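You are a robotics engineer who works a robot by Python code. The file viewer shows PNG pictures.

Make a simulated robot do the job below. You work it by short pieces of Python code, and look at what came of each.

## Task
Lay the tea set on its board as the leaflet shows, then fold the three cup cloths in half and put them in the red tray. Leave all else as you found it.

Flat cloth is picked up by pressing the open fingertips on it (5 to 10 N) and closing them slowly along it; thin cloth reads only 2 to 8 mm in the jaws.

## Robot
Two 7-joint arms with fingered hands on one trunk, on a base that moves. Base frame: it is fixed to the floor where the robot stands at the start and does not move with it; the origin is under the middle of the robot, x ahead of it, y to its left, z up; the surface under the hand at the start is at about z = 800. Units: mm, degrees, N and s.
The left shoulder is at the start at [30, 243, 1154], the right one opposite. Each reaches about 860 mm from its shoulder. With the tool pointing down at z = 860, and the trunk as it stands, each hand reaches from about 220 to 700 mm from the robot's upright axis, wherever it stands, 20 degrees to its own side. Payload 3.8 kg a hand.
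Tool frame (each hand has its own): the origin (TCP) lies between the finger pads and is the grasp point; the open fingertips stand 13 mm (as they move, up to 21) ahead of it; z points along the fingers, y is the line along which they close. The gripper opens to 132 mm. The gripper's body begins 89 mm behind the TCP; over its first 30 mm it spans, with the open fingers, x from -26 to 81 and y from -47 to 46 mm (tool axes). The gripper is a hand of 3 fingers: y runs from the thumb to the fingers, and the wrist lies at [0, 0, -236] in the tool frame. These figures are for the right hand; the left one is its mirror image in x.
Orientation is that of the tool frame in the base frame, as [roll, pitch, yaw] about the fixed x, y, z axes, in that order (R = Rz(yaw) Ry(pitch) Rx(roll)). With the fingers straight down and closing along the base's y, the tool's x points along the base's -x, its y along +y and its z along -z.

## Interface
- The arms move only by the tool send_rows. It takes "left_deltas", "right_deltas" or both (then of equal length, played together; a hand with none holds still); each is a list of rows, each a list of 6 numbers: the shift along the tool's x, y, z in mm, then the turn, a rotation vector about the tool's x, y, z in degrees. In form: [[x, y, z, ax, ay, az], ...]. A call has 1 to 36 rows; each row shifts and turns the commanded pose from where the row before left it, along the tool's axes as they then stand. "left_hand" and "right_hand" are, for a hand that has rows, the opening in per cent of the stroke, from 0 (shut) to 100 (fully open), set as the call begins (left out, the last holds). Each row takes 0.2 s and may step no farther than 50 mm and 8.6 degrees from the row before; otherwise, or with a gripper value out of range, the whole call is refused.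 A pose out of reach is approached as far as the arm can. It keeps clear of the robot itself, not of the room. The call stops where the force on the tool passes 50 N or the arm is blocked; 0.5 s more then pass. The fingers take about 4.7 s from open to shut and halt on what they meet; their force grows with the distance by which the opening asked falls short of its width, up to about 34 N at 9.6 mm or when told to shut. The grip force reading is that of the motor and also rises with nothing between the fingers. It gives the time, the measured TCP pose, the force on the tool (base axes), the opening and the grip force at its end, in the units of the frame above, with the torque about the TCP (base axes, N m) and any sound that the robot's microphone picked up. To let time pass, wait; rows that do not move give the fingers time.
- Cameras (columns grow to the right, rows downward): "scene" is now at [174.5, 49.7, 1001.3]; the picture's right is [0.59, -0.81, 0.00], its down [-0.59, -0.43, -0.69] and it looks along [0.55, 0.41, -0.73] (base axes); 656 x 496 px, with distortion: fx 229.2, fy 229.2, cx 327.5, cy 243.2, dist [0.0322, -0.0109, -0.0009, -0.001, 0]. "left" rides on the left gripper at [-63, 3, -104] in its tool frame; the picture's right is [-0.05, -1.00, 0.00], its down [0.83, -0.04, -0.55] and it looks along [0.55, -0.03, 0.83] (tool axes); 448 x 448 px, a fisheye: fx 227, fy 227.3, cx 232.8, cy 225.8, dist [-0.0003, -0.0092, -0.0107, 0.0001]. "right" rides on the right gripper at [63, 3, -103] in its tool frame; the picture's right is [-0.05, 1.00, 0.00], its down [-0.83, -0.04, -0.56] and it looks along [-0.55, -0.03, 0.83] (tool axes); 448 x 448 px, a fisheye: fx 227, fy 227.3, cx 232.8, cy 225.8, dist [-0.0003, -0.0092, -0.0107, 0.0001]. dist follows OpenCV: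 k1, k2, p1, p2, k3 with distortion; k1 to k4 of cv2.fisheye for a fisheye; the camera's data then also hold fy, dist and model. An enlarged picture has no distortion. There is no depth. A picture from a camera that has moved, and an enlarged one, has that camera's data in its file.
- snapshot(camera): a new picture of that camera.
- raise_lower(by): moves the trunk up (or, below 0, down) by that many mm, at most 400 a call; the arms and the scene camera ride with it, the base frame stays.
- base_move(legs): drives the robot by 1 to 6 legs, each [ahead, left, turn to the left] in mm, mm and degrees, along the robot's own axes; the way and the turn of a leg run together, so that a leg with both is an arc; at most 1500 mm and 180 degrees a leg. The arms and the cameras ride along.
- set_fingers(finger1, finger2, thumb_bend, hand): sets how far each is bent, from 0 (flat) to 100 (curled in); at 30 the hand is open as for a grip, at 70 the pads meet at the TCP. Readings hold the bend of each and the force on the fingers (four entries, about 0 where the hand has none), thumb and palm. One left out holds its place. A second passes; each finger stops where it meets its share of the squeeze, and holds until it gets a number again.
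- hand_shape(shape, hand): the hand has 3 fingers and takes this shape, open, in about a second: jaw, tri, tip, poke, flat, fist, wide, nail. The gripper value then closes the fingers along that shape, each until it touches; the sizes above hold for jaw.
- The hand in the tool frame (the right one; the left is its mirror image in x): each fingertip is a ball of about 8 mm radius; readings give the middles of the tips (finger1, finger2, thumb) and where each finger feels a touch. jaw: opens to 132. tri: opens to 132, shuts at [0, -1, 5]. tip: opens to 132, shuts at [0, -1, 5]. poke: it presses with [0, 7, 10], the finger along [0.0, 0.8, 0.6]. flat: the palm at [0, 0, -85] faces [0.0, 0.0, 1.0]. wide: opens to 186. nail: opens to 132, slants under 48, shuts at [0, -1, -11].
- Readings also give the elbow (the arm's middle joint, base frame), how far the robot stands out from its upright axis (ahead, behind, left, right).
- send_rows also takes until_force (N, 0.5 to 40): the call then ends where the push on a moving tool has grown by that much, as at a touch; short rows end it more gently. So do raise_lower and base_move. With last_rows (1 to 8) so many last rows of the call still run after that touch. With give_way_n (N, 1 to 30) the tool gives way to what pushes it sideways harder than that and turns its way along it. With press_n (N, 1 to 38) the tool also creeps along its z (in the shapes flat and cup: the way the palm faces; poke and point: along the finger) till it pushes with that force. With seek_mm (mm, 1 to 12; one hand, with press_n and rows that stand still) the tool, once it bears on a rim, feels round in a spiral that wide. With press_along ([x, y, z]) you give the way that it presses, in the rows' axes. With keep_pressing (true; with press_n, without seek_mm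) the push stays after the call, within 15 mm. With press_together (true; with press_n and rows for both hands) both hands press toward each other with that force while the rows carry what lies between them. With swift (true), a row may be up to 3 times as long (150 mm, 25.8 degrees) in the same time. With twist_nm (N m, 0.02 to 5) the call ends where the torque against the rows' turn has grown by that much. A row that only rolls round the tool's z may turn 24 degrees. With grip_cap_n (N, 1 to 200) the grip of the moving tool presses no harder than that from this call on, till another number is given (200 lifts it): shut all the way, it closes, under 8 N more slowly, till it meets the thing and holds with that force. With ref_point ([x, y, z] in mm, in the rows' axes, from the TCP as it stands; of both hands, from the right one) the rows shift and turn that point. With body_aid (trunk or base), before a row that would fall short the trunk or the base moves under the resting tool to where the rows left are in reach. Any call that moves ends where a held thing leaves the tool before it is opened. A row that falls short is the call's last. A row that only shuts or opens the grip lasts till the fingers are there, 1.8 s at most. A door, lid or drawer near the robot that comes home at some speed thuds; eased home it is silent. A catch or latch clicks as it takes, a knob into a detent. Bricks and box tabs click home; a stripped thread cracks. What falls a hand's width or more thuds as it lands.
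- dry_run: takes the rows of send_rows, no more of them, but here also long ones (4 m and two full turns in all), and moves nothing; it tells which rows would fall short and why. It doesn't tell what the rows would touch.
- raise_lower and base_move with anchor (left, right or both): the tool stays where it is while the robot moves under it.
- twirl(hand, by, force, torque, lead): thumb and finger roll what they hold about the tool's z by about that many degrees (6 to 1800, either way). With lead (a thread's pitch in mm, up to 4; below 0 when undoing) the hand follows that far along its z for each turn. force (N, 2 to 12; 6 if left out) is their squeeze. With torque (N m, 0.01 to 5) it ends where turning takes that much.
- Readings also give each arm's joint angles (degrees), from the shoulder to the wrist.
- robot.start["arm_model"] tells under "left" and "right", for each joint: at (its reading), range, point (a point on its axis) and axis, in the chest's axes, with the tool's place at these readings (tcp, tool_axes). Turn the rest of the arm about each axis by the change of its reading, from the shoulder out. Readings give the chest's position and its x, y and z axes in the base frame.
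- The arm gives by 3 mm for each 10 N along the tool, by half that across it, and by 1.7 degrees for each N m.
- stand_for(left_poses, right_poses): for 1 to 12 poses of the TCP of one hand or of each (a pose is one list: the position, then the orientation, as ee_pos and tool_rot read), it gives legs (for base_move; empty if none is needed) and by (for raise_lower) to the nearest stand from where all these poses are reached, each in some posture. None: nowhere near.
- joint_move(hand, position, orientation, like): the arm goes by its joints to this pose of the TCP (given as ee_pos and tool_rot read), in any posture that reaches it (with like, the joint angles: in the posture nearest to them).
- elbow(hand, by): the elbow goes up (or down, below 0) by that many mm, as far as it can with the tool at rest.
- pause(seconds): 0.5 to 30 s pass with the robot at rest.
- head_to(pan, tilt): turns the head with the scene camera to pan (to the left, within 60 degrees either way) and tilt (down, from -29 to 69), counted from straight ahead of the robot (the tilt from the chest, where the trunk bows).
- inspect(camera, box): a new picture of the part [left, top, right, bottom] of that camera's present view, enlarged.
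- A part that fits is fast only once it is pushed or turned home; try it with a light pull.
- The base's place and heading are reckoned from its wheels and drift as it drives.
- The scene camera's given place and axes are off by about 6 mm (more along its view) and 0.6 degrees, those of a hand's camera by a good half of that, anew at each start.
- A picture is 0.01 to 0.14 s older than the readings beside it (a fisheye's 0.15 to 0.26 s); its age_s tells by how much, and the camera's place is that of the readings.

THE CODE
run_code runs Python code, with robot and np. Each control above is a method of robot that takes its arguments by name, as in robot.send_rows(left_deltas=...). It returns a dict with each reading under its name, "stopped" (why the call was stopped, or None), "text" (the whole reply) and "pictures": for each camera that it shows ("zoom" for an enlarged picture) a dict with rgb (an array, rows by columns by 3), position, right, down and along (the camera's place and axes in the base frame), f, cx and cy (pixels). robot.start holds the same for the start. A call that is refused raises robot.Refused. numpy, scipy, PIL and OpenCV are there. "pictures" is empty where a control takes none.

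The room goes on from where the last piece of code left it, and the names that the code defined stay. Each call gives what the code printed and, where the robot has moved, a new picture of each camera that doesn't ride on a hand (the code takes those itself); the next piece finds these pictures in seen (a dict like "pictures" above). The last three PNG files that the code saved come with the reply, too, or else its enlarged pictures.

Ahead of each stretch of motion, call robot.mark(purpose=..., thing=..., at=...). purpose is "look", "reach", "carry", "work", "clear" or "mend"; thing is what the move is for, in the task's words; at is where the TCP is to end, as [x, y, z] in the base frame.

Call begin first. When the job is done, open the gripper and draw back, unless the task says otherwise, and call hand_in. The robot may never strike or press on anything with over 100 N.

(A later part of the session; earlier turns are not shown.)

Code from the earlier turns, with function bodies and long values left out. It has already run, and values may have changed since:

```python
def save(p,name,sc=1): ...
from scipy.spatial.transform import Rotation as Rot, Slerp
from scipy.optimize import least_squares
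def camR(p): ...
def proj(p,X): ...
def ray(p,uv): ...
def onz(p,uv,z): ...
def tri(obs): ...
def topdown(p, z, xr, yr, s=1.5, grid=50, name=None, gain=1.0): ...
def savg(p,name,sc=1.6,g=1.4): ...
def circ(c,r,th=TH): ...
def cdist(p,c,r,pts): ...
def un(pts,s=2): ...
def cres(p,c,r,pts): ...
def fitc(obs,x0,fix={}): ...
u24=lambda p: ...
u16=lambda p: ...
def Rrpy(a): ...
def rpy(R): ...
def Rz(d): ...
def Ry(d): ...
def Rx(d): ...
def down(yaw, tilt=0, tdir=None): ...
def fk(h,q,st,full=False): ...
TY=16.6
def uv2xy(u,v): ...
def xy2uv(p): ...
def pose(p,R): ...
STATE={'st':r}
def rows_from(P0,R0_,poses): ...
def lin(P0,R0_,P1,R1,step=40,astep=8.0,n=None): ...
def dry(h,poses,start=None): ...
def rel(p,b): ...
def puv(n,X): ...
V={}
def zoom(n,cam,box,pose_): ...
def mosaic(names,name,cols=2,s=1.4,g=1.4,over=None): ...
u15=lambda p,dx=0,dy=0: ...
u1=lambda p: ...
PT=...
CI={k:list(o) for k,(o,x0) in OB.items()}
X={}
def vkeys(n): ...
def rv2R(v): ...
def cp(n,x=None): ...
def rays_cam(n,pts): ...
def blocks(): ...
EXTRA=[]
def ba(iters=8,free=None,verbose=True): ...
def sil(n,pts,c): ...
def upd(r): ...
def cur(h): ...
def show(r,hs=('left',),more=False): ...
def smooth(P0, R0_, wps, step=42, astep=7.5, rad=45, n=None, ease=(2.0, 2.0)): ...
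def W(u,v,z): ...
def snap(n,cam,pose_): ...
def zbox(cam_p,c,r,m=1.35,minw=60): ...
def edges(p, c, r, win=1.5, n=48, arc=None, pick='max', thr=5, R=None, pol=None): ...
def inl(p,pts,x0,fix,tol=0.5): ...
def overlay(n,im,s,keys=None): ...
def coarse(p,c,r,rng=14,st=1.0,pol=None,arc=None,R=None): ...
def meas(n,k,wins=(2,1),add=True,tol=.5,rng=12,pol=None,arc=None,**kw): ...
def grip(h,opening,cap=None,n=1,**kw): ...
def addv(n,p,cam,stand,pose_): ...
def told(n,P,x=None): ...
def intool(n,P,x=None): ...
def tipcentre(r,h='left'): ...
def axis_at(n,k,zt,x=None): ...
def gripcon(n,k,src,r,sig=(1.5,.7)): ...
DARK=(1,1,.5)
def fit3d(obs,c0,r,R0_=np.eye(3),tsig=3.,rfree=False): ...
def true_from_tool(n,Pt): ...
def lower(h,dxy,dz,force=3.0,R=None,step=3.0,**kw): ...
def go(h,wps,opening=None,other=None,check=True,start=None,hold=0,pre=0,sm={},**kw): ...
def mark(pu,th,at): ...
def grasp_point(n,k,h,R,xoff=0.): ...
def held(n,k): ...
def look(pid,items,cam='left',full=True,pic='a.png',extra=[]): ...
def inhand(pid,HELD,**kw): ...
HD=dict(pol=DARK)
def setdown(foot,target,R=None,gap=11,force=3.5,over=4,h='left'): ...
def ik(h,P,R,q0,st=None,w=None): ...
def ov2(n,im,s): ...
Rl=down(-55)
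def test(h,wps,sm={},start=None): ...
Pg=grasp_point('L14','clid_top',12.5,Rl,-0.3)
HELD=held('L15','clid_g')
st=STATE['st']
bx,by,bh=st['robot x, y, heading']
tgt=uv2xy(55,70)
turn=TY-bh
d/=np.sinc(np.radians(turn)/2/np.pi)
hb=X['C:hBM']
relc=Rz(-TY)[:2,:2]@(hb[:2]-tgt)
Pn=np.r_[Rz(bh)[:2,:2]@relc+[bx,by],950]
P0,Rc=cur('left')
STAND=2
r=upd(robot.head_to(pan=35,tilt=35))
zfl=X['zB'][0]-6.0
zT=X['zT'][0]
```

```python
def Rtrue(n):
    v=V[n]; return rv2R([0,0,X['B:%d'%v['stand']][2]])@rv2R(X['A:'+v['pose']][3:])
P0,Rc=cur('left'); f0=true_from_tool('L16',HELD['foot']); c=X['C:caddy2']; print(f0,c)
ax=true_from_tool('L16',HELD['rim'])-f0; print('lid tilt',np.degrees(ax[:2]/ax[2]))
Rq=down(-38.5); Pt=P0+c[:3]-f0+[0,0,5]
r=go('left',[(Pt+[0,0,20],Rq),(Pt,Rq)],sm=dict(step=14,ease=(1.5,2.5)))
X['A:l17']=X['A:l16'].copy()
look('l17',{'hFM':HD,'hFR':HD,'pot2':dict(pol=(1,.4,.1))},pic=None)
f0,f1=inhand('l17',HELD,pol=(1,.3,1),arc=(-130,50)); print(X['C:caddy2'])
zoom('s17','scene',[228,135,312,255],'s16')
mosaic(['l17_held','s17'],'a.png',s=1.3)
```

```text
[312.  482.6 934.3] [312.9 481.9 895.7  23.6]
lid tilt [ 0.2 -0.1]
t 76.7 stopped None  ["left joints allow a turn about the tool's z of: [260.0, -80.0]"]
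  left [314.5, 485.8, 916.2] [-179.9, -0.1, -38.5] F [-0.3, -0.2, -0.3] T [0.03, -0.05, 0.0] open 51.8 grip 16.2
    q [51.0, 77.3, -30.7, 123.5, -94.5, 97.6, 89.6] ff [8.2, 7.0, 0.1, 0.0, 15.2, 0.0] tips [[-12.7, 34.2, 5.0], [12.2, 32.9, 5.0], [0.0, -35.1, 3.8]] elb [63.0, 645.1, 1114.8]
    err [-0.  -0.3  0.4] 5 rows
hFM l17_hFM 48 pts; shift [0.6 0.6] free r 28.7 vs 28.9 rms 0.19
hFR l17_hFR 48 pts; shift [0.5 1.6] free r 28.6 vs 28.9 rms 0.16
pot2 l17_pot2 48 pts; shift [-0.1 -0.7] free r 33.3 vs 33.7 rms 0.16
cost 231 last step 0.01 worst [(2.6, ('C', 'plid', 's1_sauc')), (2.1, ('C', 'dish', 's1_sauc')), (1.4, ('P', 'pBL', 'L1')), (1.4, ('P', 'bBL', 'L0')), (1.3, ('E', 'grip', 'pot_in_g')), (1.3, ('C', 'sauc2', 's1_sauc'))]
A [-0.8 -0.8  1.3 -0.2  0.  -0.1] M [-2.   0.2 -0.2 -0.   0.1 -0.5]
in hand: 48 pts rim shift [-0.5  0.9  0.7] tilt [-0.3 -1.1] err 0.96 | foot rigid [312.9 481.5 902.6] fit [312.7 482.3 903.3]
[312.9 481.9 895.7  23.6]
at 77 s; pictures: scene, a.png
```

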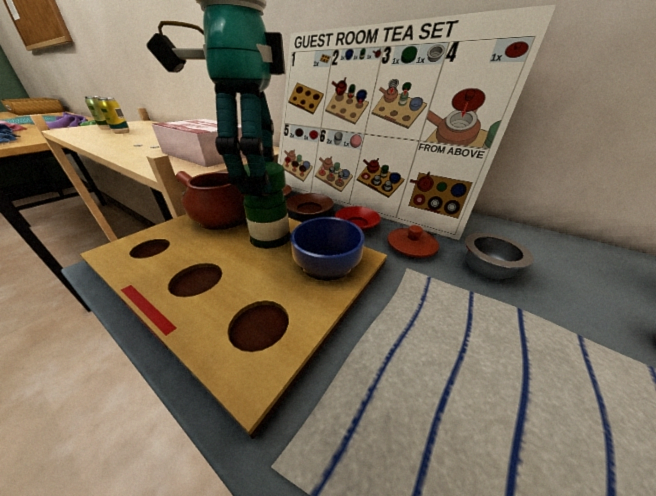

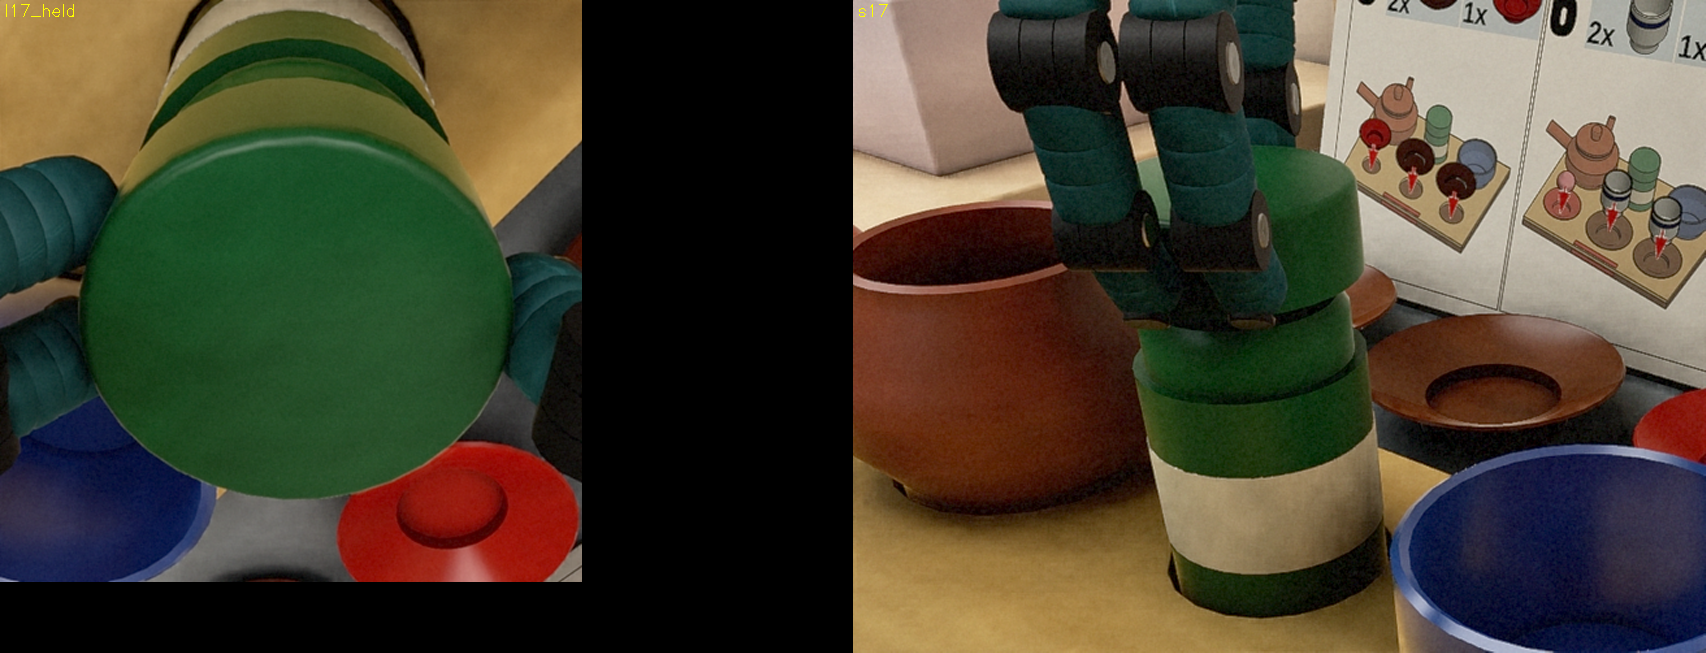

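```python
r=lower('left',[0,0],27,force=7,step=3)
savg(zoom('s18','scene',[228,150,312,255],'s16'),'a.png',1.5)
```

```text
t 79.3 stopped stopped in row 9 (left hand): the force on the tool changed by as much as was asked; the commanded pose now lies on the row's line, as far along as the tool got  ["left joints allow a turn about the tool's z of: [260.0, -80.0]", "stopped in row 9 (left hand): the force on the tool changed by as much as was asked; the commanded pose now lies on the row's line, as far along as the tool got"]
  left [315.1, 485.9, 894.4] [-179.9, -0.1, -38.5] F [0.2, 0.2, 1.2] T [-0.04, 0.05, 0.0] open 51.8 grip 15.9
    q [49.0, 76.2, -32.2, 123.0, -97.5, 95.7, 89.1] ff [8.5, 7.7, 0.0, 0.0, 16.4, 0.0] tips [[-12.0, 33.6, 5.6], [12.2, 32.9, 5.0], [0.0, -35.1, 3.8]] elb [61.9, 644.0, 1103.9]
    went [  0.6   0.1 -21.8]
at 79 s; pictures: scene, a.png
```

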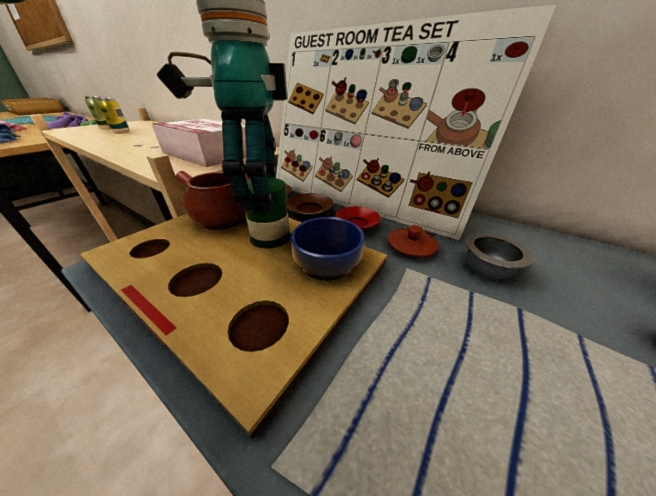

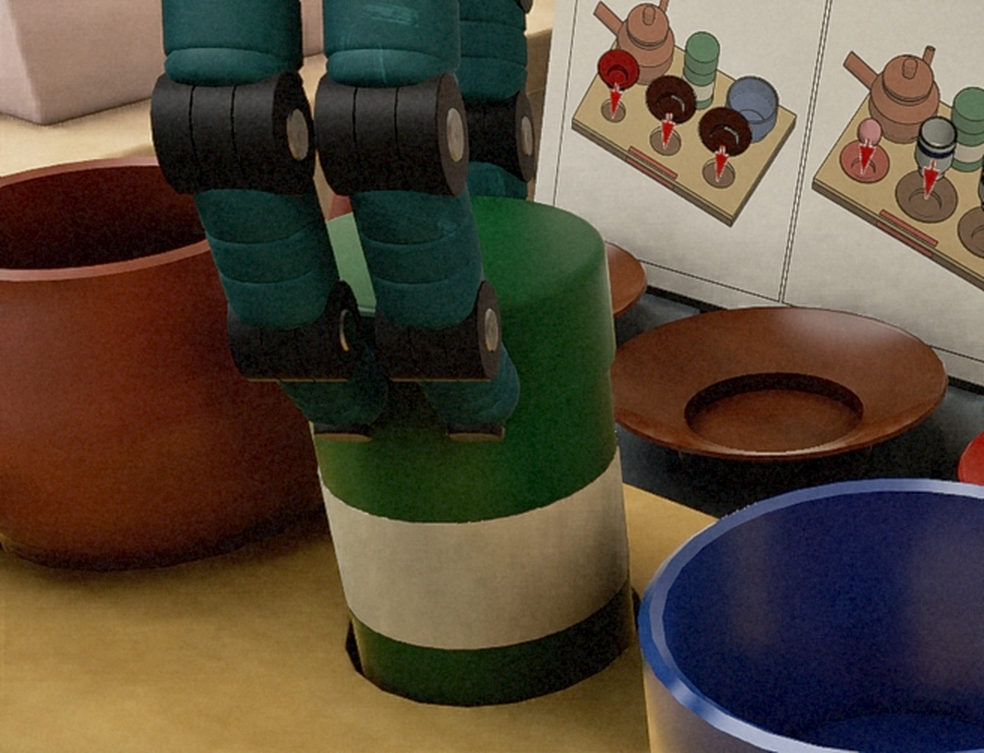

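```python
def T2(P): 
    b=X['B:%d'%STAND]; return rv2R([0,0,b[2]]).T@(np.array(P[:3],float)-[b[0],b[1],0])
P0,Rc=cur('left'); mark('clear','caddy lid',P0); r=grip('left',93)
s=T2(X['C:strainer']); Rs=down(-68); mark('reach','strainer',s+[0,0,3])
r=go('left',[(P0+[0,0,50],Rc),(W(540,170,935),down(-58)),(s+[0,0,85],Rs),(s+[0,0,38],Rs)],sm=dict(rad=30,ease=(2.5,3.5)))
PT['sBL'].append(('S16',u1([(407,269)])))
look('l18',{'strainer':dict(pol=(-1,-1,-1),pick='out'),'plid':dict(pol=(-1,.3,.5))},extra=['L18'])
```

```text
t 80.8 stopped None  ["left joints allow a turn about the tool's z of: [260.0, -80.0]"]
  left [315.0, 486.0, 893.9] [-179.9, -0.1, -38.5] F [-0.2, 0.1, 0.1] T [-0.02, -0.02, 0.01] open 89.6 grip 0.1
    q [49.0, 76.1, -32.2, 123.1, -97.6, 95.7, 89.1] ff [0.0, 0.0, 0.0, 0.0, 0.0, 0.0] tips [[-11.7, 54.6, 4.3], [12.1, 53.4, 4.5], [-0.5, -56.4, 3.7]] elb [61.1, 643.9, 1103.9]
t 83.8 stopped None  ["left joints allow a turn about the tool's z of: [240.0, -110.0]"]
  left [531.3, 252.0, 869.7] [-179.9, 0.1, -67.8] F [-0.2, 0.0, 0.2] T [0.01, -0.03, 0.01] open 89.6 grip 0.1
    q [87.4, 27.8, -62.8, 75.4, -104.9, 93.3, 68.7] ff [0.0, 0.1, 0.0, 0.0, 0.0, 0.0] tips [[-11.7, 54.6, 4.3], [12.1, 53.4, 4.5], [-0.5, -56.4, 3.7]] elb [305.0, 448.0, 1096.0]
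    err [-0.4 -0.2 -1.2] 13 rows
strainer l18_strainer 23 pts; shift [-0.   2.7] free r 38.3 vs 38.6 rms 0.07
plid l18_plid 48 pts; shift [0.4 2.2] free r 38.8 vs 39.0 rms 0.14
cost 234 last step 0.01 worst [(2.6, ('C', 'plid', 's1_sauc')), (2.1, ('C', 'dish', 's1_sauc')), (1.4, ('P', 'pBL', 'L1')), (1.4, ('P', 'bBL', 'L0')), (1.4, ('E', 'grip', 'pot_in_g')), (1.3, ('C', 'sauc2', 's1_sauc'))]
A [-0.2 -1.8  1.  -0.   0.  -0. ] M [-2.   0.3 -0.2 -0.   0.1 -0.5]
at 84 s; pictures: scene, a.png
```

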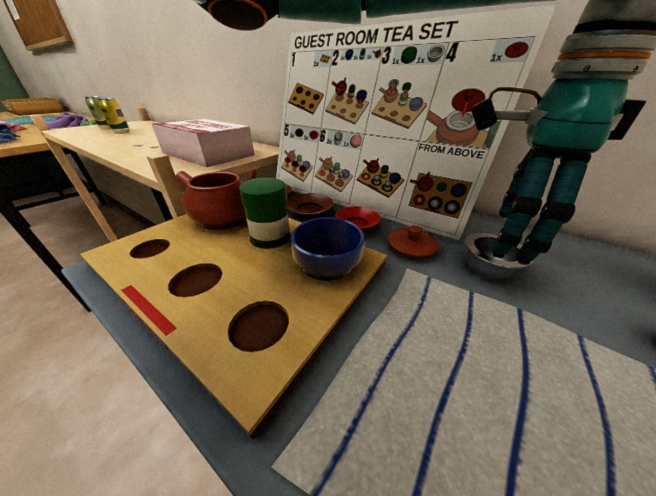

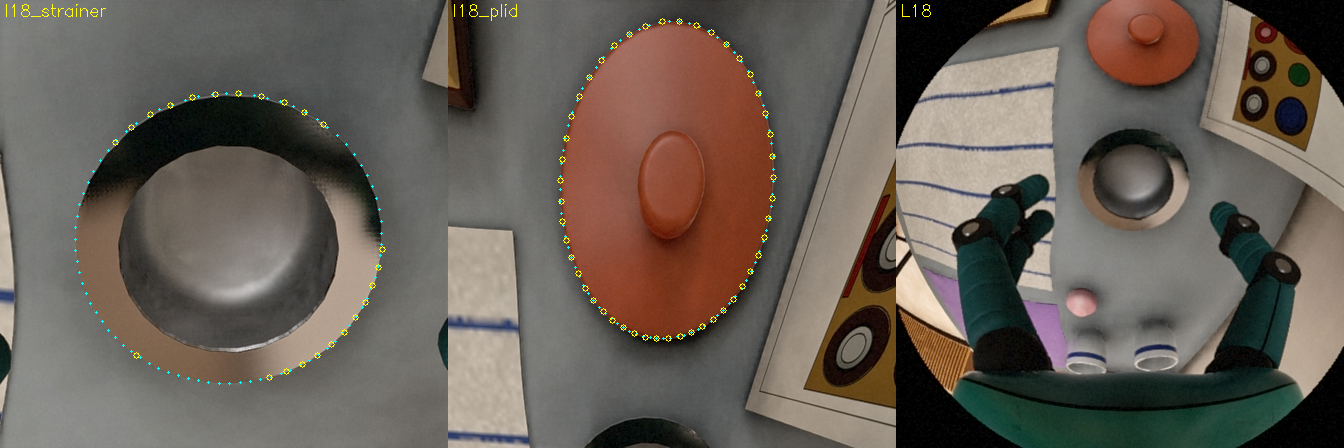

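```python
meas('l18_strainer','strainer',rng=3); ba()
def grasp_point(n,k,h,R,xoff=0.,yoff=-.5,zt=4.3):
    c=X['C:'+k] if 'C:'+k in X else X['P:'+k]; return told(n,[c[0],c[1],X['zT'][0]+h])-R@np.array([xoff,yoff,zt])
Pg=grasp_point('L18','strainer',32,Rs,0); print(Pg,X['C:strainer'],X['zT'],X['A:l18'])
r=go('left',[(Pg,Rs)],sm=dict(step=14,ease=(1.5,2.5)))
if r and not r['stopped']:
    r=grip('left',0,cap=10); print(r.get('left_touch'))
    X['C:str_g']=X['C:strainer'].copy(); X['A:l19']=X['A:l18'].copy()
    look('l19',{'plid':dict(pol=(-1,.3,.5),arc=(150,390)),'str_g':dict(rng=4)},extra=['L19'],full=False)
    savg(zoom('s19','scene',[445,205,555,295],'s16'),'b.png',1.4)
```

```text
strainer l18_strainer 47 pts; shift [ 0.1 -0.2] free r 38.4 vs 38.6 rms 0.09
cost 235 last step 0.02 worst [(2.6, ('C', 'plid', 's1_sauc')), (2.1, ('C', 'dish', 's1_sauc')), (1.4, ('P', 'pBL', 'L1')), (1.4, ('P', 'bBL', 'L0')), (1.3, ('E', 'grip', 'pot_in_g')), (1.3, ('C', 'sauc2', 's1_sauc'))]
[531.8 254.2 834.3] [531.5 249.7 832.9  38.6] [799.2] [-0.4 -1.3  1.  -0.2 -0.  -0. ]
t 85.1 stopped None  ["left joints allow a turn about the tool's z of: [240.0, -110.0]"]
  left [531.4, 253.8, 834.1] [179.8, 0.0, -68.1] F [-0.2, 0.4, 0.3] T [-0.07, -0.04, 0.01] open 89.6 grip 0.2
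    q [84.8, 26.6, -64.5, 73.1, -106.7, 90.0, 66.9] ff [0.1, 0.0, 0.0, 0.0, 0.0, 0.0] tips [[-11.7, 54.6, 4.3], [12.1, 53.4, 4.5], [-0.5, -56.4, 3.7]] elb [301.9, 445.0, 1079.1]
    err [-0.4 -0.4 -0.2] 5 rows
t 87.2 stopped None  ["left joints allow a turn about the tool's z of: [240.0, -110.0]"]
  left [531.5, 254.0, 834.2] [179.8, 0.0, -68.1] F [-0.3, 0.2, 0.2] T [-0.04, -0.05, 0.01] open 55.4 grip 9.9
    q [84.8, 26.6, -64.5, 73.1, -106.7, 90.0, 66.9] ff [3.6, 5.8, 0.0, 0.1, 9.3, 0.1] tips [[-11.5, 31.7, 4.0], [12.3, 34.8, 5.0], [0.0, -36.8, 3.5]] elb [301.9, 445.0, 1079.1]
[[-9.1, 29.9, -2.8], [11.5, 34.6, -3.6], [0.3, -34.8, -10.7]]
plid l19_plid 28 pts; shift [ 0.3 -0.6] free r 39.5 vs 39.0 rms 0.16
str_g l19_str_g 17 pts; shift [ 4.9 -4.9] free r 38.6 vs 38.6 rms 0.27
cost 34 last step 0.01 worst [(4.6, ('C', 'str_g', 'l19_str_g')), (0.9, ('prior', 'A:l19')), (0.5, ('C', 'plid', 'l19_plid'))]
A [-1.  -1.2 -3.7  0.1  0.  -0.2] M [-2.   0.2 -0.3 -0.1  0.1 -0.5]
at 87 s; pictures: scene, a.png, b.png
```

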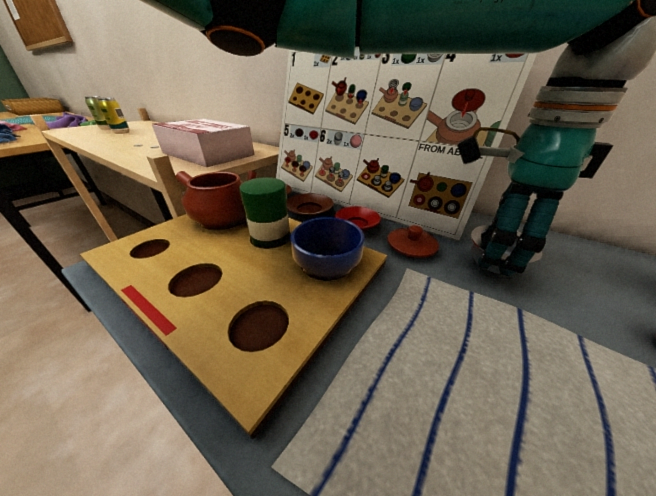

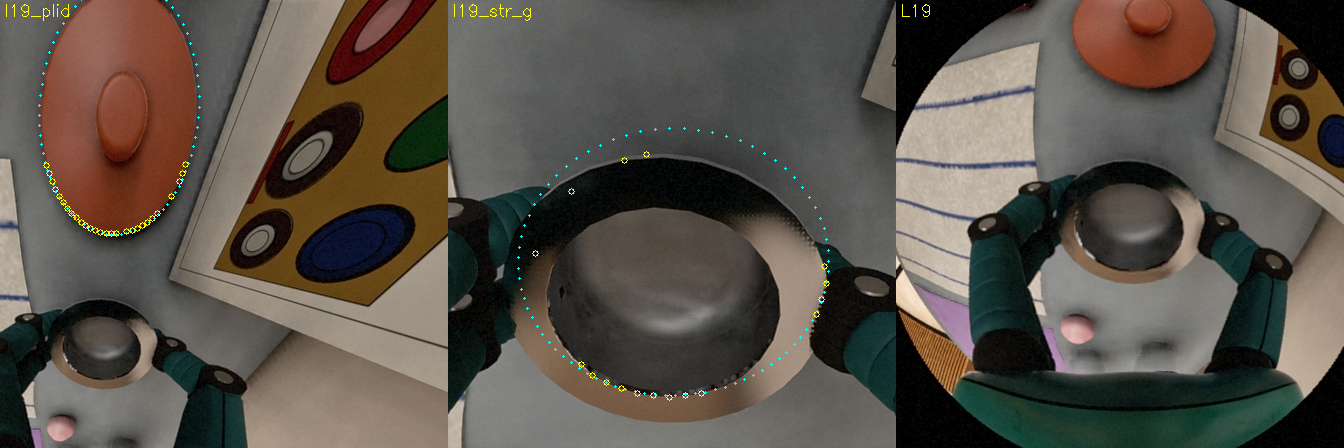

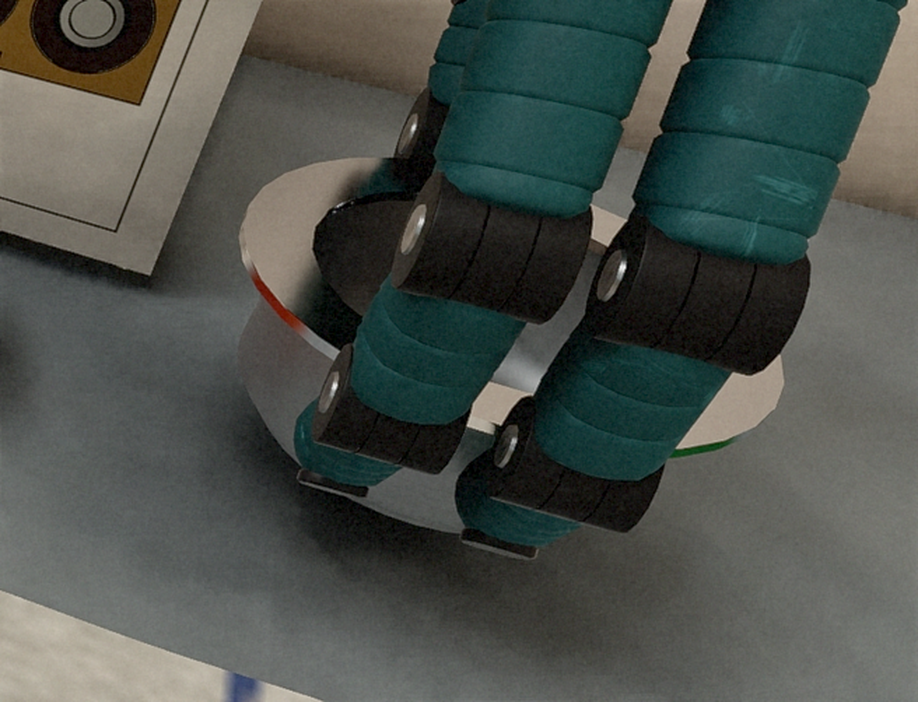

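```python
CI.pop('str_g'); X.pop('C:str_g'); CI['plid']=[o for o in CI['plid'] if not o[0].startswith('l19')]; X['A:l19']=X['A:l18'].copy()
p=cp('l19_str_g')
outer=np.array([(512,272),(560,180),(660,157),(770,193),(826,290),(790,378),(670,422),(560,392)],float)-[448,0]
inner=np.array([(547,298),(590,225),(660,208),(740,232),(780,300),(750,366),(670,394),(590,372)],float)-[448,0]
c0=true_from_tool('L19',np.array([0,0,-8.]))
def fit_two(p,obs,c0,R0_=np.eye(3)):
    def f(q):
        R=R0_@rv2R([q[3],q[4],0]); o=[]
        for pts,rr in obs:
            d=ray(p,pts)@R; e=R.T@(p['position']-q[:3]); t=-e[2]/d[:,2]; P=e+d*t[:,None]; o.append(np.hypot(P[:,0],P[:,1])-rr)
        return np.concatenate(o)
    s=least_squares(f,np.r_[c0,0,0],loss='soft_l1',f_scale=.3); return s.x[:3],R0_@rv2R([s.x[3],s.x[4],0]),s.x[3:],np.sqrt((s.fun**2).mean())
c,Rr,tl,e=fit_two(p,[(outer,38.4),(inner,27.8)],c0); print(c,tl,e)
o2=edges(p,c,38.4,win=1.2,R=Rr); i2=edges(p,c,27.8,win=1.2,R=Rr)
c,Rr,tl,e=fit_two(p,[(o2,38.4),(i2,27.8)],c); print(c,tl,e)
ps=cp('s19'); so=un([(240,235),(262,187),(330,160),(385,158),(262,285),(305,325),(784,380),(765,420),(690,447)],1.4)
c2,R2,tl2,e2=fit3d([(p,o2),(ps,so)],c,38.5,tsig=20); print(c2,tl2,e2)
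print('in tool',intool('L19',c),'axis',V['L19']['tool'][1].T@Rr[:,2]*100)
```

```text
[531.3 245.6 846.4] [ 1.7 -2.2] 0.6650609266312236
[531.1 245.6 846.8] [ 2.5 -3.1] 0.26393238860771767
[531.1 245.3 846. ] [ 2. -4.] 1.38
in tool [  3.8   1.1 -11.4] axis [  2.    7.  -99.7]
at 87 s; pictures: none, as the robot has not moved
```

```python
Rt=V['L19']['tool'][1]; axs=Rt.T@Rr[:,2]; rim=intool('L19',c)
HELD=dict(rim=rim,foot=rim-axs*33.6,r=38.4,h=33.6); print(HELD)
Rq=down(-38.5); lev=Rot.align_vectors([[0,0,1]],[Rq@axs])[0].as_rotvec(); Rq=Rot.from_rotvec(lev*.5).as_matrix()@Rq
mouth=T2(X['C:pot2']); Pq=mouth+[0,0,10]-Rq@HELD['foot']; print(Pq,rpy(Rq))
P0,Rc=cur('left'); mark('carry','strainer',Pq+[0,0,-25])
r=go('left',[(P0+[-3,0,65],Rc),(W(500,230,955),down(-55)),(np.r_[Pq[:2],958],Rq),(Pq,Rq)],sm=dict(step=34,rad=32,ease=(3,5)))
look('l20',{'hFL':HD,'hFM':HD},pic=None)
f0,f1=inhand('l20',HELD,win=2); print(X['C:pot2'])
zoom('s20','scene',[165,140,265,230],'s16')
mosaic(['L20','l20_held','s20'],'a.png',s=1.3,over=lambda n,im,s:overlay(n,im,s,['pot2']))
```

```text
{'rim': array([  3.8,   1.1, -11.4]), 'foot': array([ 3.2, -1.3, 22.2]), 'r': 38.4, 'h': 33.6}
[275.4 590.8 918.2] [178.   -0.6 -38.5]
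t 91.5 stopped None  ["left joints allow a turn about the tool's z of: [230.0, -100.0]"]
  left [275.6, 591.3, 917.7] [178.0, -0.7, -38.5] F [0.1, -0.1, -0.1] T [0.01, 0.01, 0.0] open 54.7 grip 10.2
    q [54.3, 101.1, -47.6, 115.0, -80.7, 76.9, 66.1] ff [4.1, 6.7, 0.0, 0.1, 10.7, 0.1] tips [[-11.5, 31.7, 4.0], [12.3, 34.8, 5.0], [0.0, -36.8, 3.5]] elb [-9.0, 646.9, 1219.1]
    err [ 0.2  0.5 -0.5] 20 rows
hFL l20_hFL 48 pts; shift [0.9 1.4] free r 23.2 vs 23.5 rms 0.16
hFM l20_hFM 47 pts; shift [0.4 3.4] free r 28.4 vs 28.9 rms 0.15
cost 239 last step 0.02 worst [(2.6, ('C', 'plid', 's1_sauc')), (2.1, ('C', 'dish', 's1_sauc')), (1.4, ('P', 'pBL', 'L1')), (1.4, ('P', 'bBL', 'L0')), (1.3, ('E', 'grip', 'pot_in_g')), (1.3, ('C', 'sauc2', 's1_sauc'))]
A [-0.1 -0.1  2.4 -0.2 -0.   0. ] M [-2.   0.3 -0.4 -0.1  0.1 -0.5]
in hand: 46 pts rim shift [0.6 0.  0.4] tilt [-0.2 -0.3] err 1.52 | foot rigid [278.3 586.3 898. ] fit [279.  586.2 898.4]
[278.1 586.4 886.   33.7]
at 92 s; pictures: scene, a.png
```

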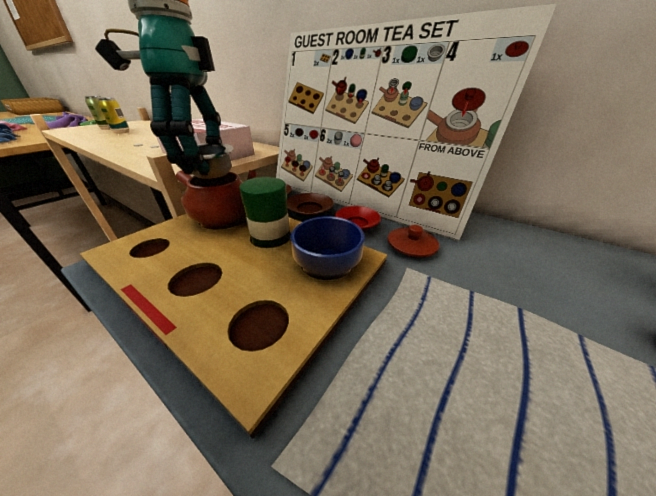

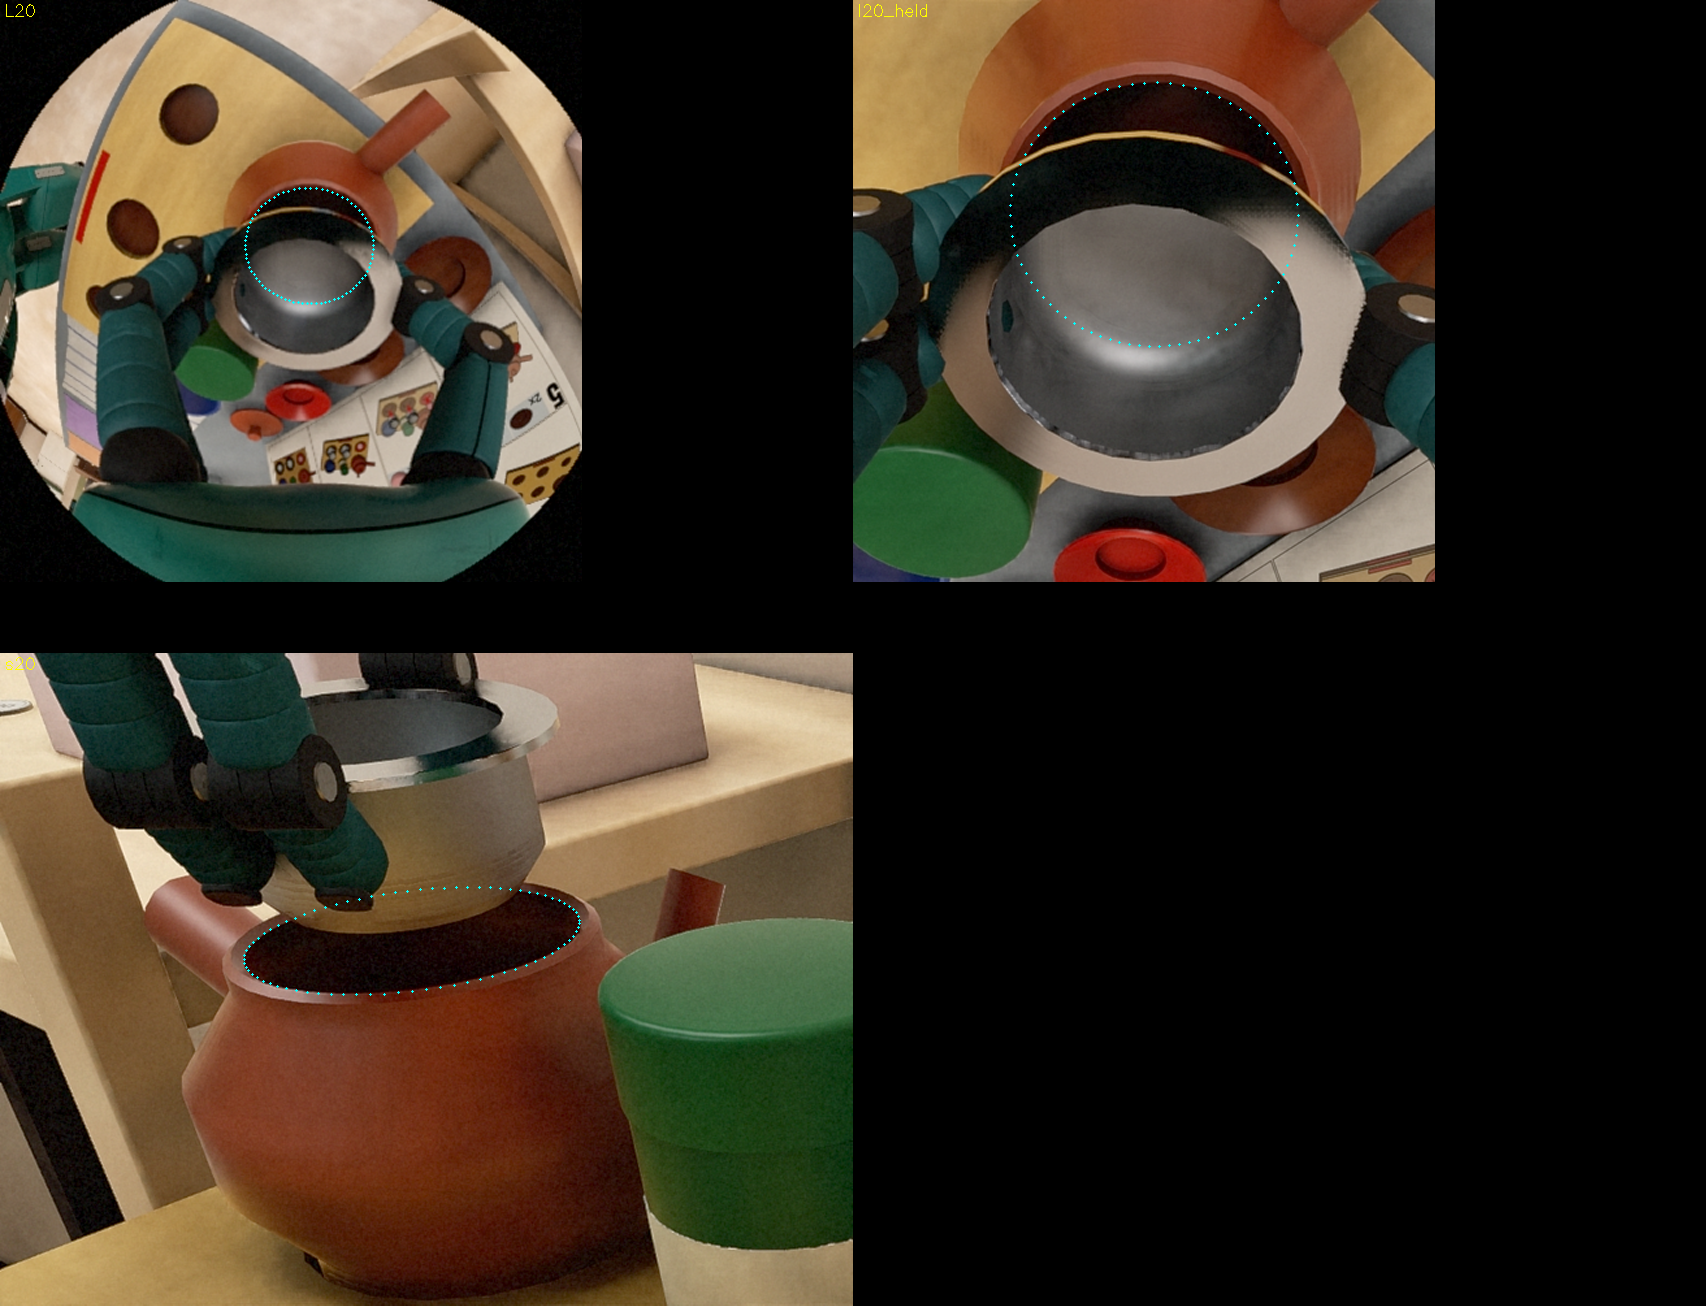

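```python
r=lower('left',[-.3,0],23,force=1.8,step=2.9)
zoom('s21','scene',[165,140,265,230],'s16')
mosaic(['s21'],'a.png',s=1.4,cols=1)
```

```text
t 93.7 stopped stopped in row 8 (left hand): the force on the tool changed by as much as was asked; the commanded pose now lies on the row's line, as far along as the tool got  ["left joints allow a turn about the tool's z of: [230.0, -100.0]", "stopped in row 8 (left hand): the force on the tool changed by as much as was asked; the commanded pose now lies on the row's line, as far along as the tool got"]
  left [275.6, 590.4, 900.1] [178.1, -0.7, -38.5] F [-0.1, 0.2, 0.7] T [0.02, -0.03, 0.01] open 54.7 grip 10.5
    q [52.8, 99.9, -48.5, 115.0, -82.8, 75.0, 66.7] ff [4.2, 6.7, 0.1, 0.0, 11.7, 0.0] tips [[-11.8, 32.1, 4.3], [12.3, 34.8, 5.0], [0.0, -36.8, 3.5]] elb [-6.9, 648.0, 1211.3]
    went [  0.   -0.9 -17.6]
at 94 s; pictures: scene, a.png
```

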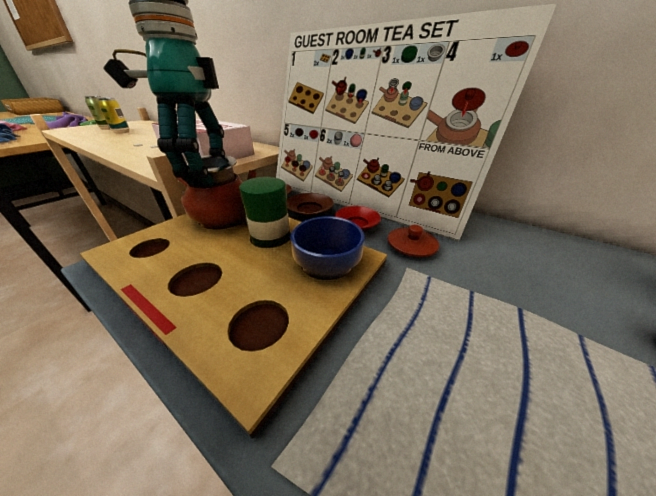

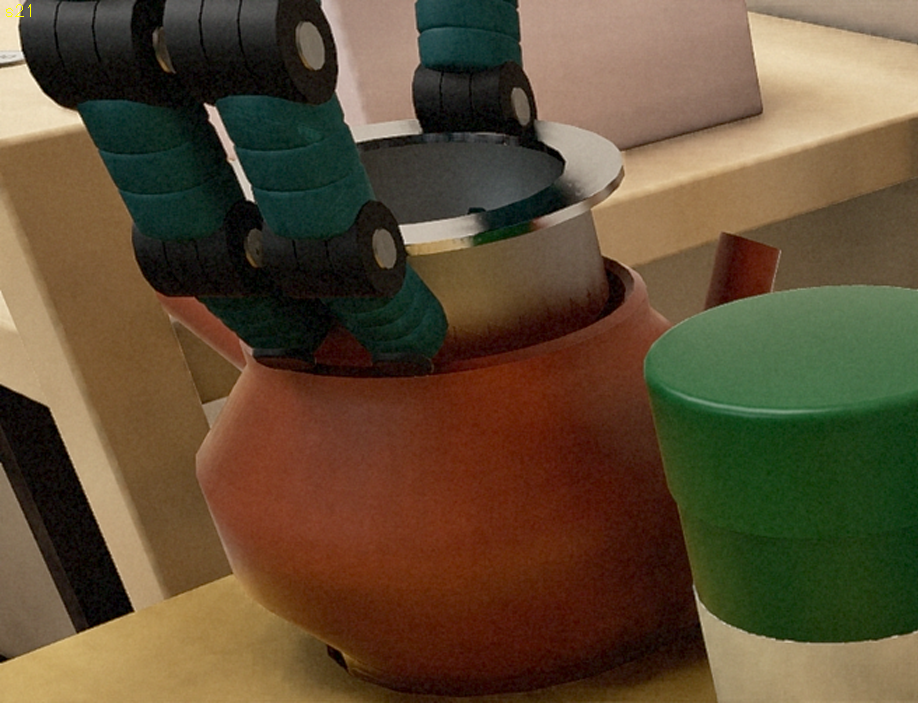

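```python
mark('clear','strainer',cur('left')[0]); r=grip('left',88)
zoom('s22','scene',[165,140,265,230],'s16'); snap('L22','left','l22')
mosaic(['s22','L22'],'a.png',s=1.3)
```

```text
t 95.2 stopped None  ["left joints allow a turn about the tool's z of: [230.0, -100.0]"]
  left [275.6, 590.5, 899.9] [178.0, -0.7, -38.5] F [0.0, -0.2, -0.1] T [0.03, 0.0, 0.01] open 86.0 grip 0.2
    q [52.8, 99.8, -48.5, 114.9, -82.8, 75.0, 66.6] ff [0.0, 0.0, 0.0, 0.1, 0.0, 0.0] tips [[-12.8, 52.0, 5.3], [12.7, 51.4, 4.8], [0.6, -54.7, 3.6]] elb [-6.9, 648.0, 1211.3]
at 95 s; pictures: scene, a.png
```

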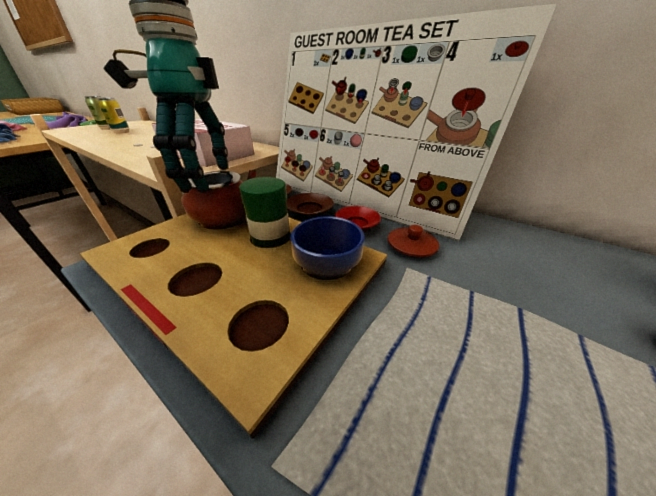

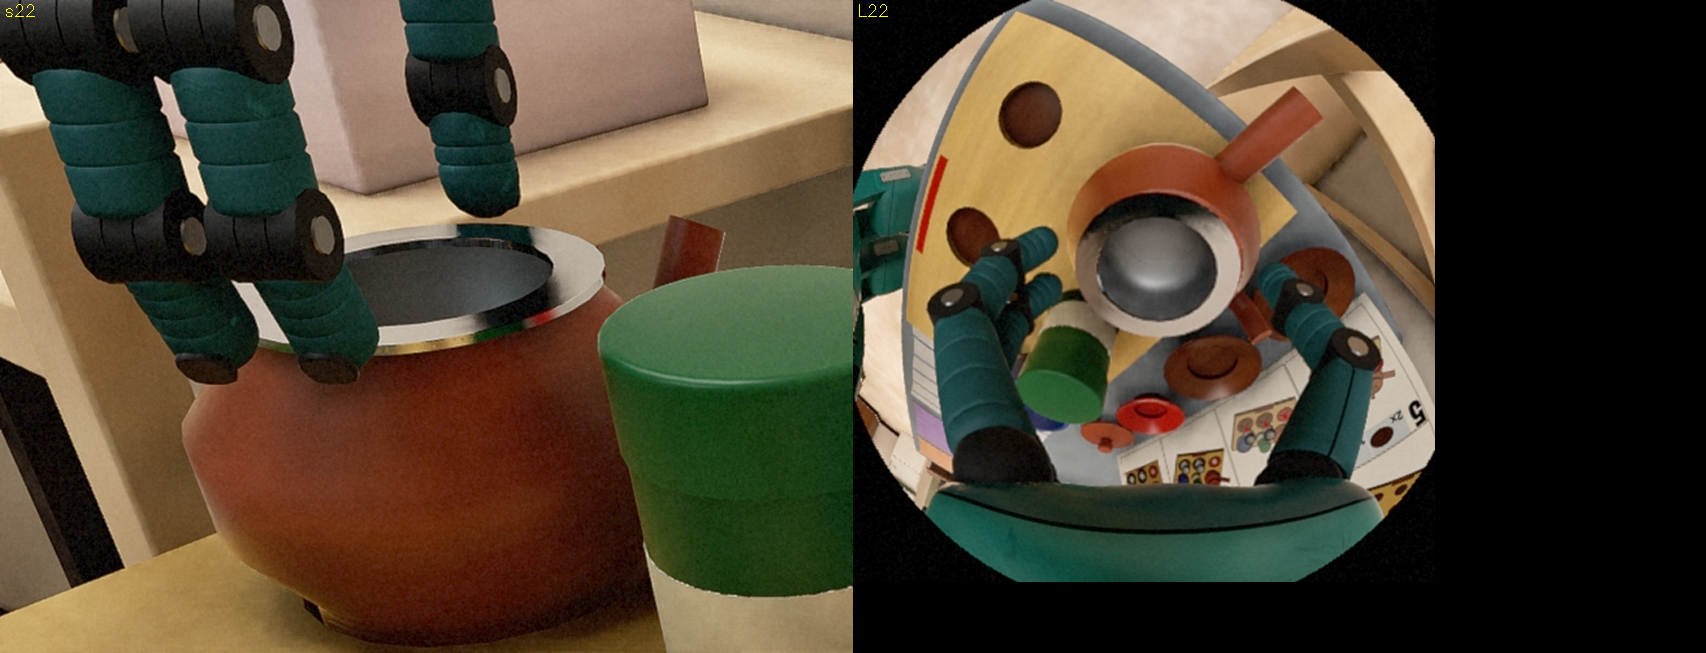

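```python
X['A:l22']=X['A:l20'].copy(); X['C:str2']=np.r_[X['C:pot2'][:2],X['C:pot2'][2]+2.5,38.5]; X['C:str2_in']=np.r_[X['C:str2'][:3],27.8]
EXTRA.append((['C:str2','C:str2_in'],lambda x:np.r_[(x['C:str2'][:3]-x['C:str2_in'][:3])/.2,(x['C:str2'][3]-38.5)/.2,(x['C:str2_in'][3]-27.8)/.2],('E','str2')))
look('l22',{'hFL':HD,'str2':dict(rng=4),'str2_in':dict(rng=4)},pic=None)
meas('s22','str2',rng=3,arc=(-110,100),wins=(.8,.6)); ba(); print(X['C:str2'],X['C:pot2'])
mosaic(['l22_str2','s22'],'a.png',s=1.2,over=lambda n,im,s:overlay(n,im,s,['str2','str2_in']))
P0,Rc=cur('left'); Rk=down(-38.5); k=T2(np.r_[X['C:plid'][:2],X['zT'][0]+26]); mark('reach','teapot lid',k+[0,0,4])
r=go('left',[(P0+[0,0,42],Rk),(W(530,260,935),Rk),(k+[0,0,85],Rk),(k+[0,0,40],Rk)],opening=40,sm=dict(rad=26,ease=(2.5,3.5),step=38),check='only')
```

```text
hFL l22_hFL 48 pts; shift [-0.7 -1.6] free r 23.8 vs 23.5 rms 0.17
str2 l22_str2 46 pts; shift [ 1.6 -3.6] free r 39.2 vs 38.5 rms 0.13
str2_in l22_str2_in 39 pts; shift [ 1.4 -3.5] free r 28.3 vs 27.8 rms 0.1
cost 241 last step 0.02 worst [(2.6, ('C', 'plid', 's1_sauc')), (2.1, ('C', 'dish', 's1_sauc')), (1.4, ('P', 'pBL', 'L1')), (1.4, ('P', 'bBL', 'L0')), (1.3, ('E', 'grip', 'pot_in_g')), (1.3, ('C', 'sauc2', 's1_sauc'))]
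A [-0.3 -0.  -0.2 -0.  -0.  -0. ] M [-2.   0.2 -0.4 -0.1  0.1 -0.5]
str2 s22 47 pts; shift [-0.4 -0.5] free r 38.6 vs 38.5 rms 0.12
cost 242 last step 0.02 worst [(2.6, ('C', 'plid', 's1_sauc')), (2.1, ('C', 'dish', 's1_sauc')), (1.4, ('P', 'pBL', 'L1')), (1.4, ('P', 'bBL', 'L0')), (1.3, ('E', 'grip', 'pot_in_g')), (1.3, ('C', 'sauc2', 's1_sauc'))]
[278.3 584.  887.6  38.5] [278.1 586.4 885.9  33.7]
14 rows every row is in reach
left fingertips at the last pose, as now bent (base frame): [[449.0, 317.0, 860.0], [468.0, 303.0, 860.0], [525.0, 393.0, 861.0]]
at 95 s; pictures: scene, a.png
```

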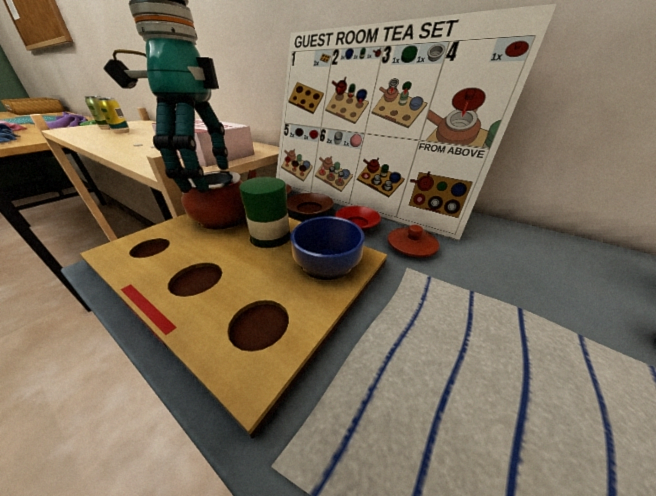

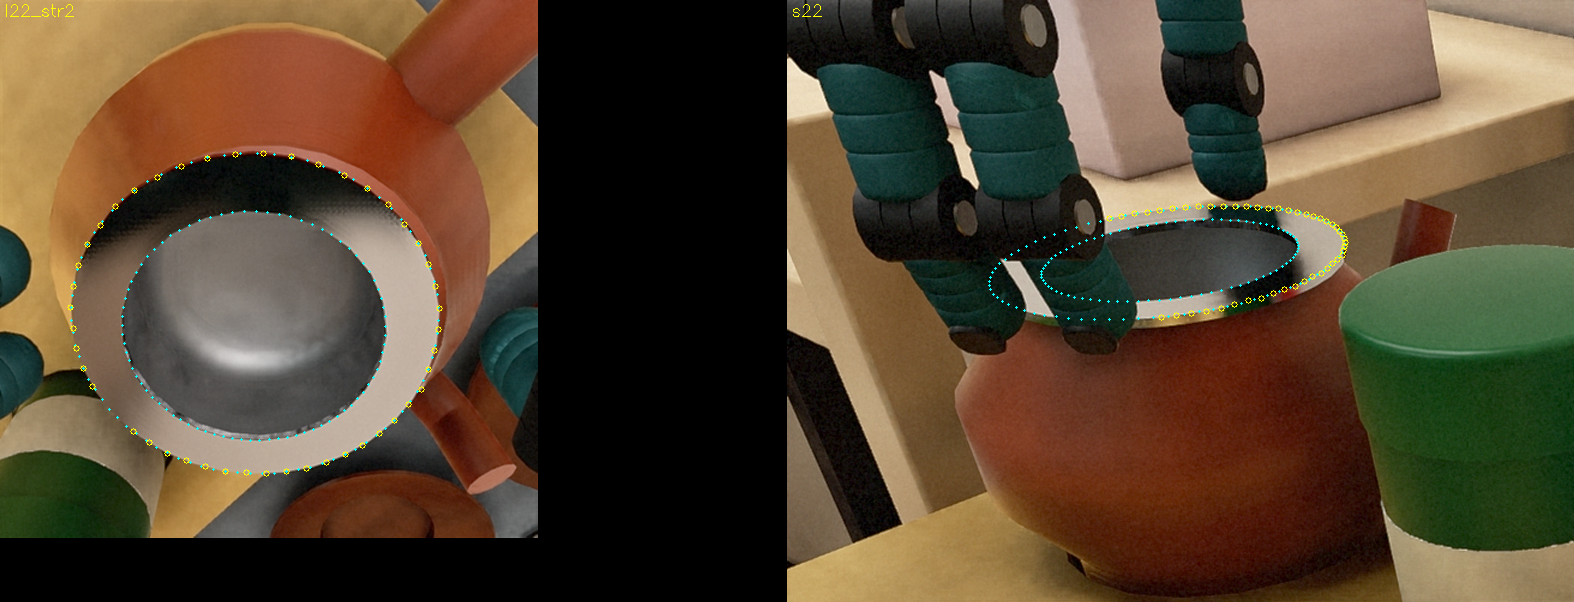

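```python
r=go('left',[(P0+[0,0,42],Rk),(W(530,260,935),Rk),(k+[0,0,85],Rk),(k+[0,0,40],Rk)],opening=42,sm=dict(rad=26,ease=(1.6,3.5),step=38))
X['C:knob']=np.r_[X['C:plid'][:2],X['zT'][0]+32,9.5]
look('l23',{'plid':dict(pol=(-1,.3,.5))},extra=['L23'])
```

```text
t 98.3 stopped None  ["left joints allow a turn about the tool's z of: [260.0, -90.0]"]
  left [491.6, 350.7, 864.7] [179.8, 0.0, -38.2] F [-0.1, 0.1, 0.0] T [-0.02, -0.02, 0.01] open 41.4 grip 0.0
    q [79.8, 43.6, -59.2, 88.9, -103.6, 93.6, 94.2] ff [0.0, 0.0, 0.0, 0.0, 0.0, 0.0] tips [[-11.4, 29.3, 4.8], [12.5, 28.9, 4.9], [-0.1, -29.6, 3.8]] elb [253.1, 530.8, 1089.1]
    err [-0.2  0.  -0.5] 14 rows
plid l23_plid 44 pts; shift [-0.3  1.5] free r 38.0 vs 39.0 rms 0.1
cost 247 last step 0.01 worst [(2.4, ('C', 'plid', 's1_sauc')), (2.0, ('C', 'dish', 's1_sauc')), (1.5, ('P', 'pBL', 'L1')), (1.4, ('P', 'bBL', 'L0')), (1.3, ('E', 'grip', 'pot_in_g')), (1.3, ('C', 'sauc2', 's1_sauc'))]
A [-0.9 -0.4  3.6 -0.  -0.  -0. ] M [-2.   0.2 -0.5 -0.1  0.1 -0.5]
at 98 s; pictures: scene, a.png
```

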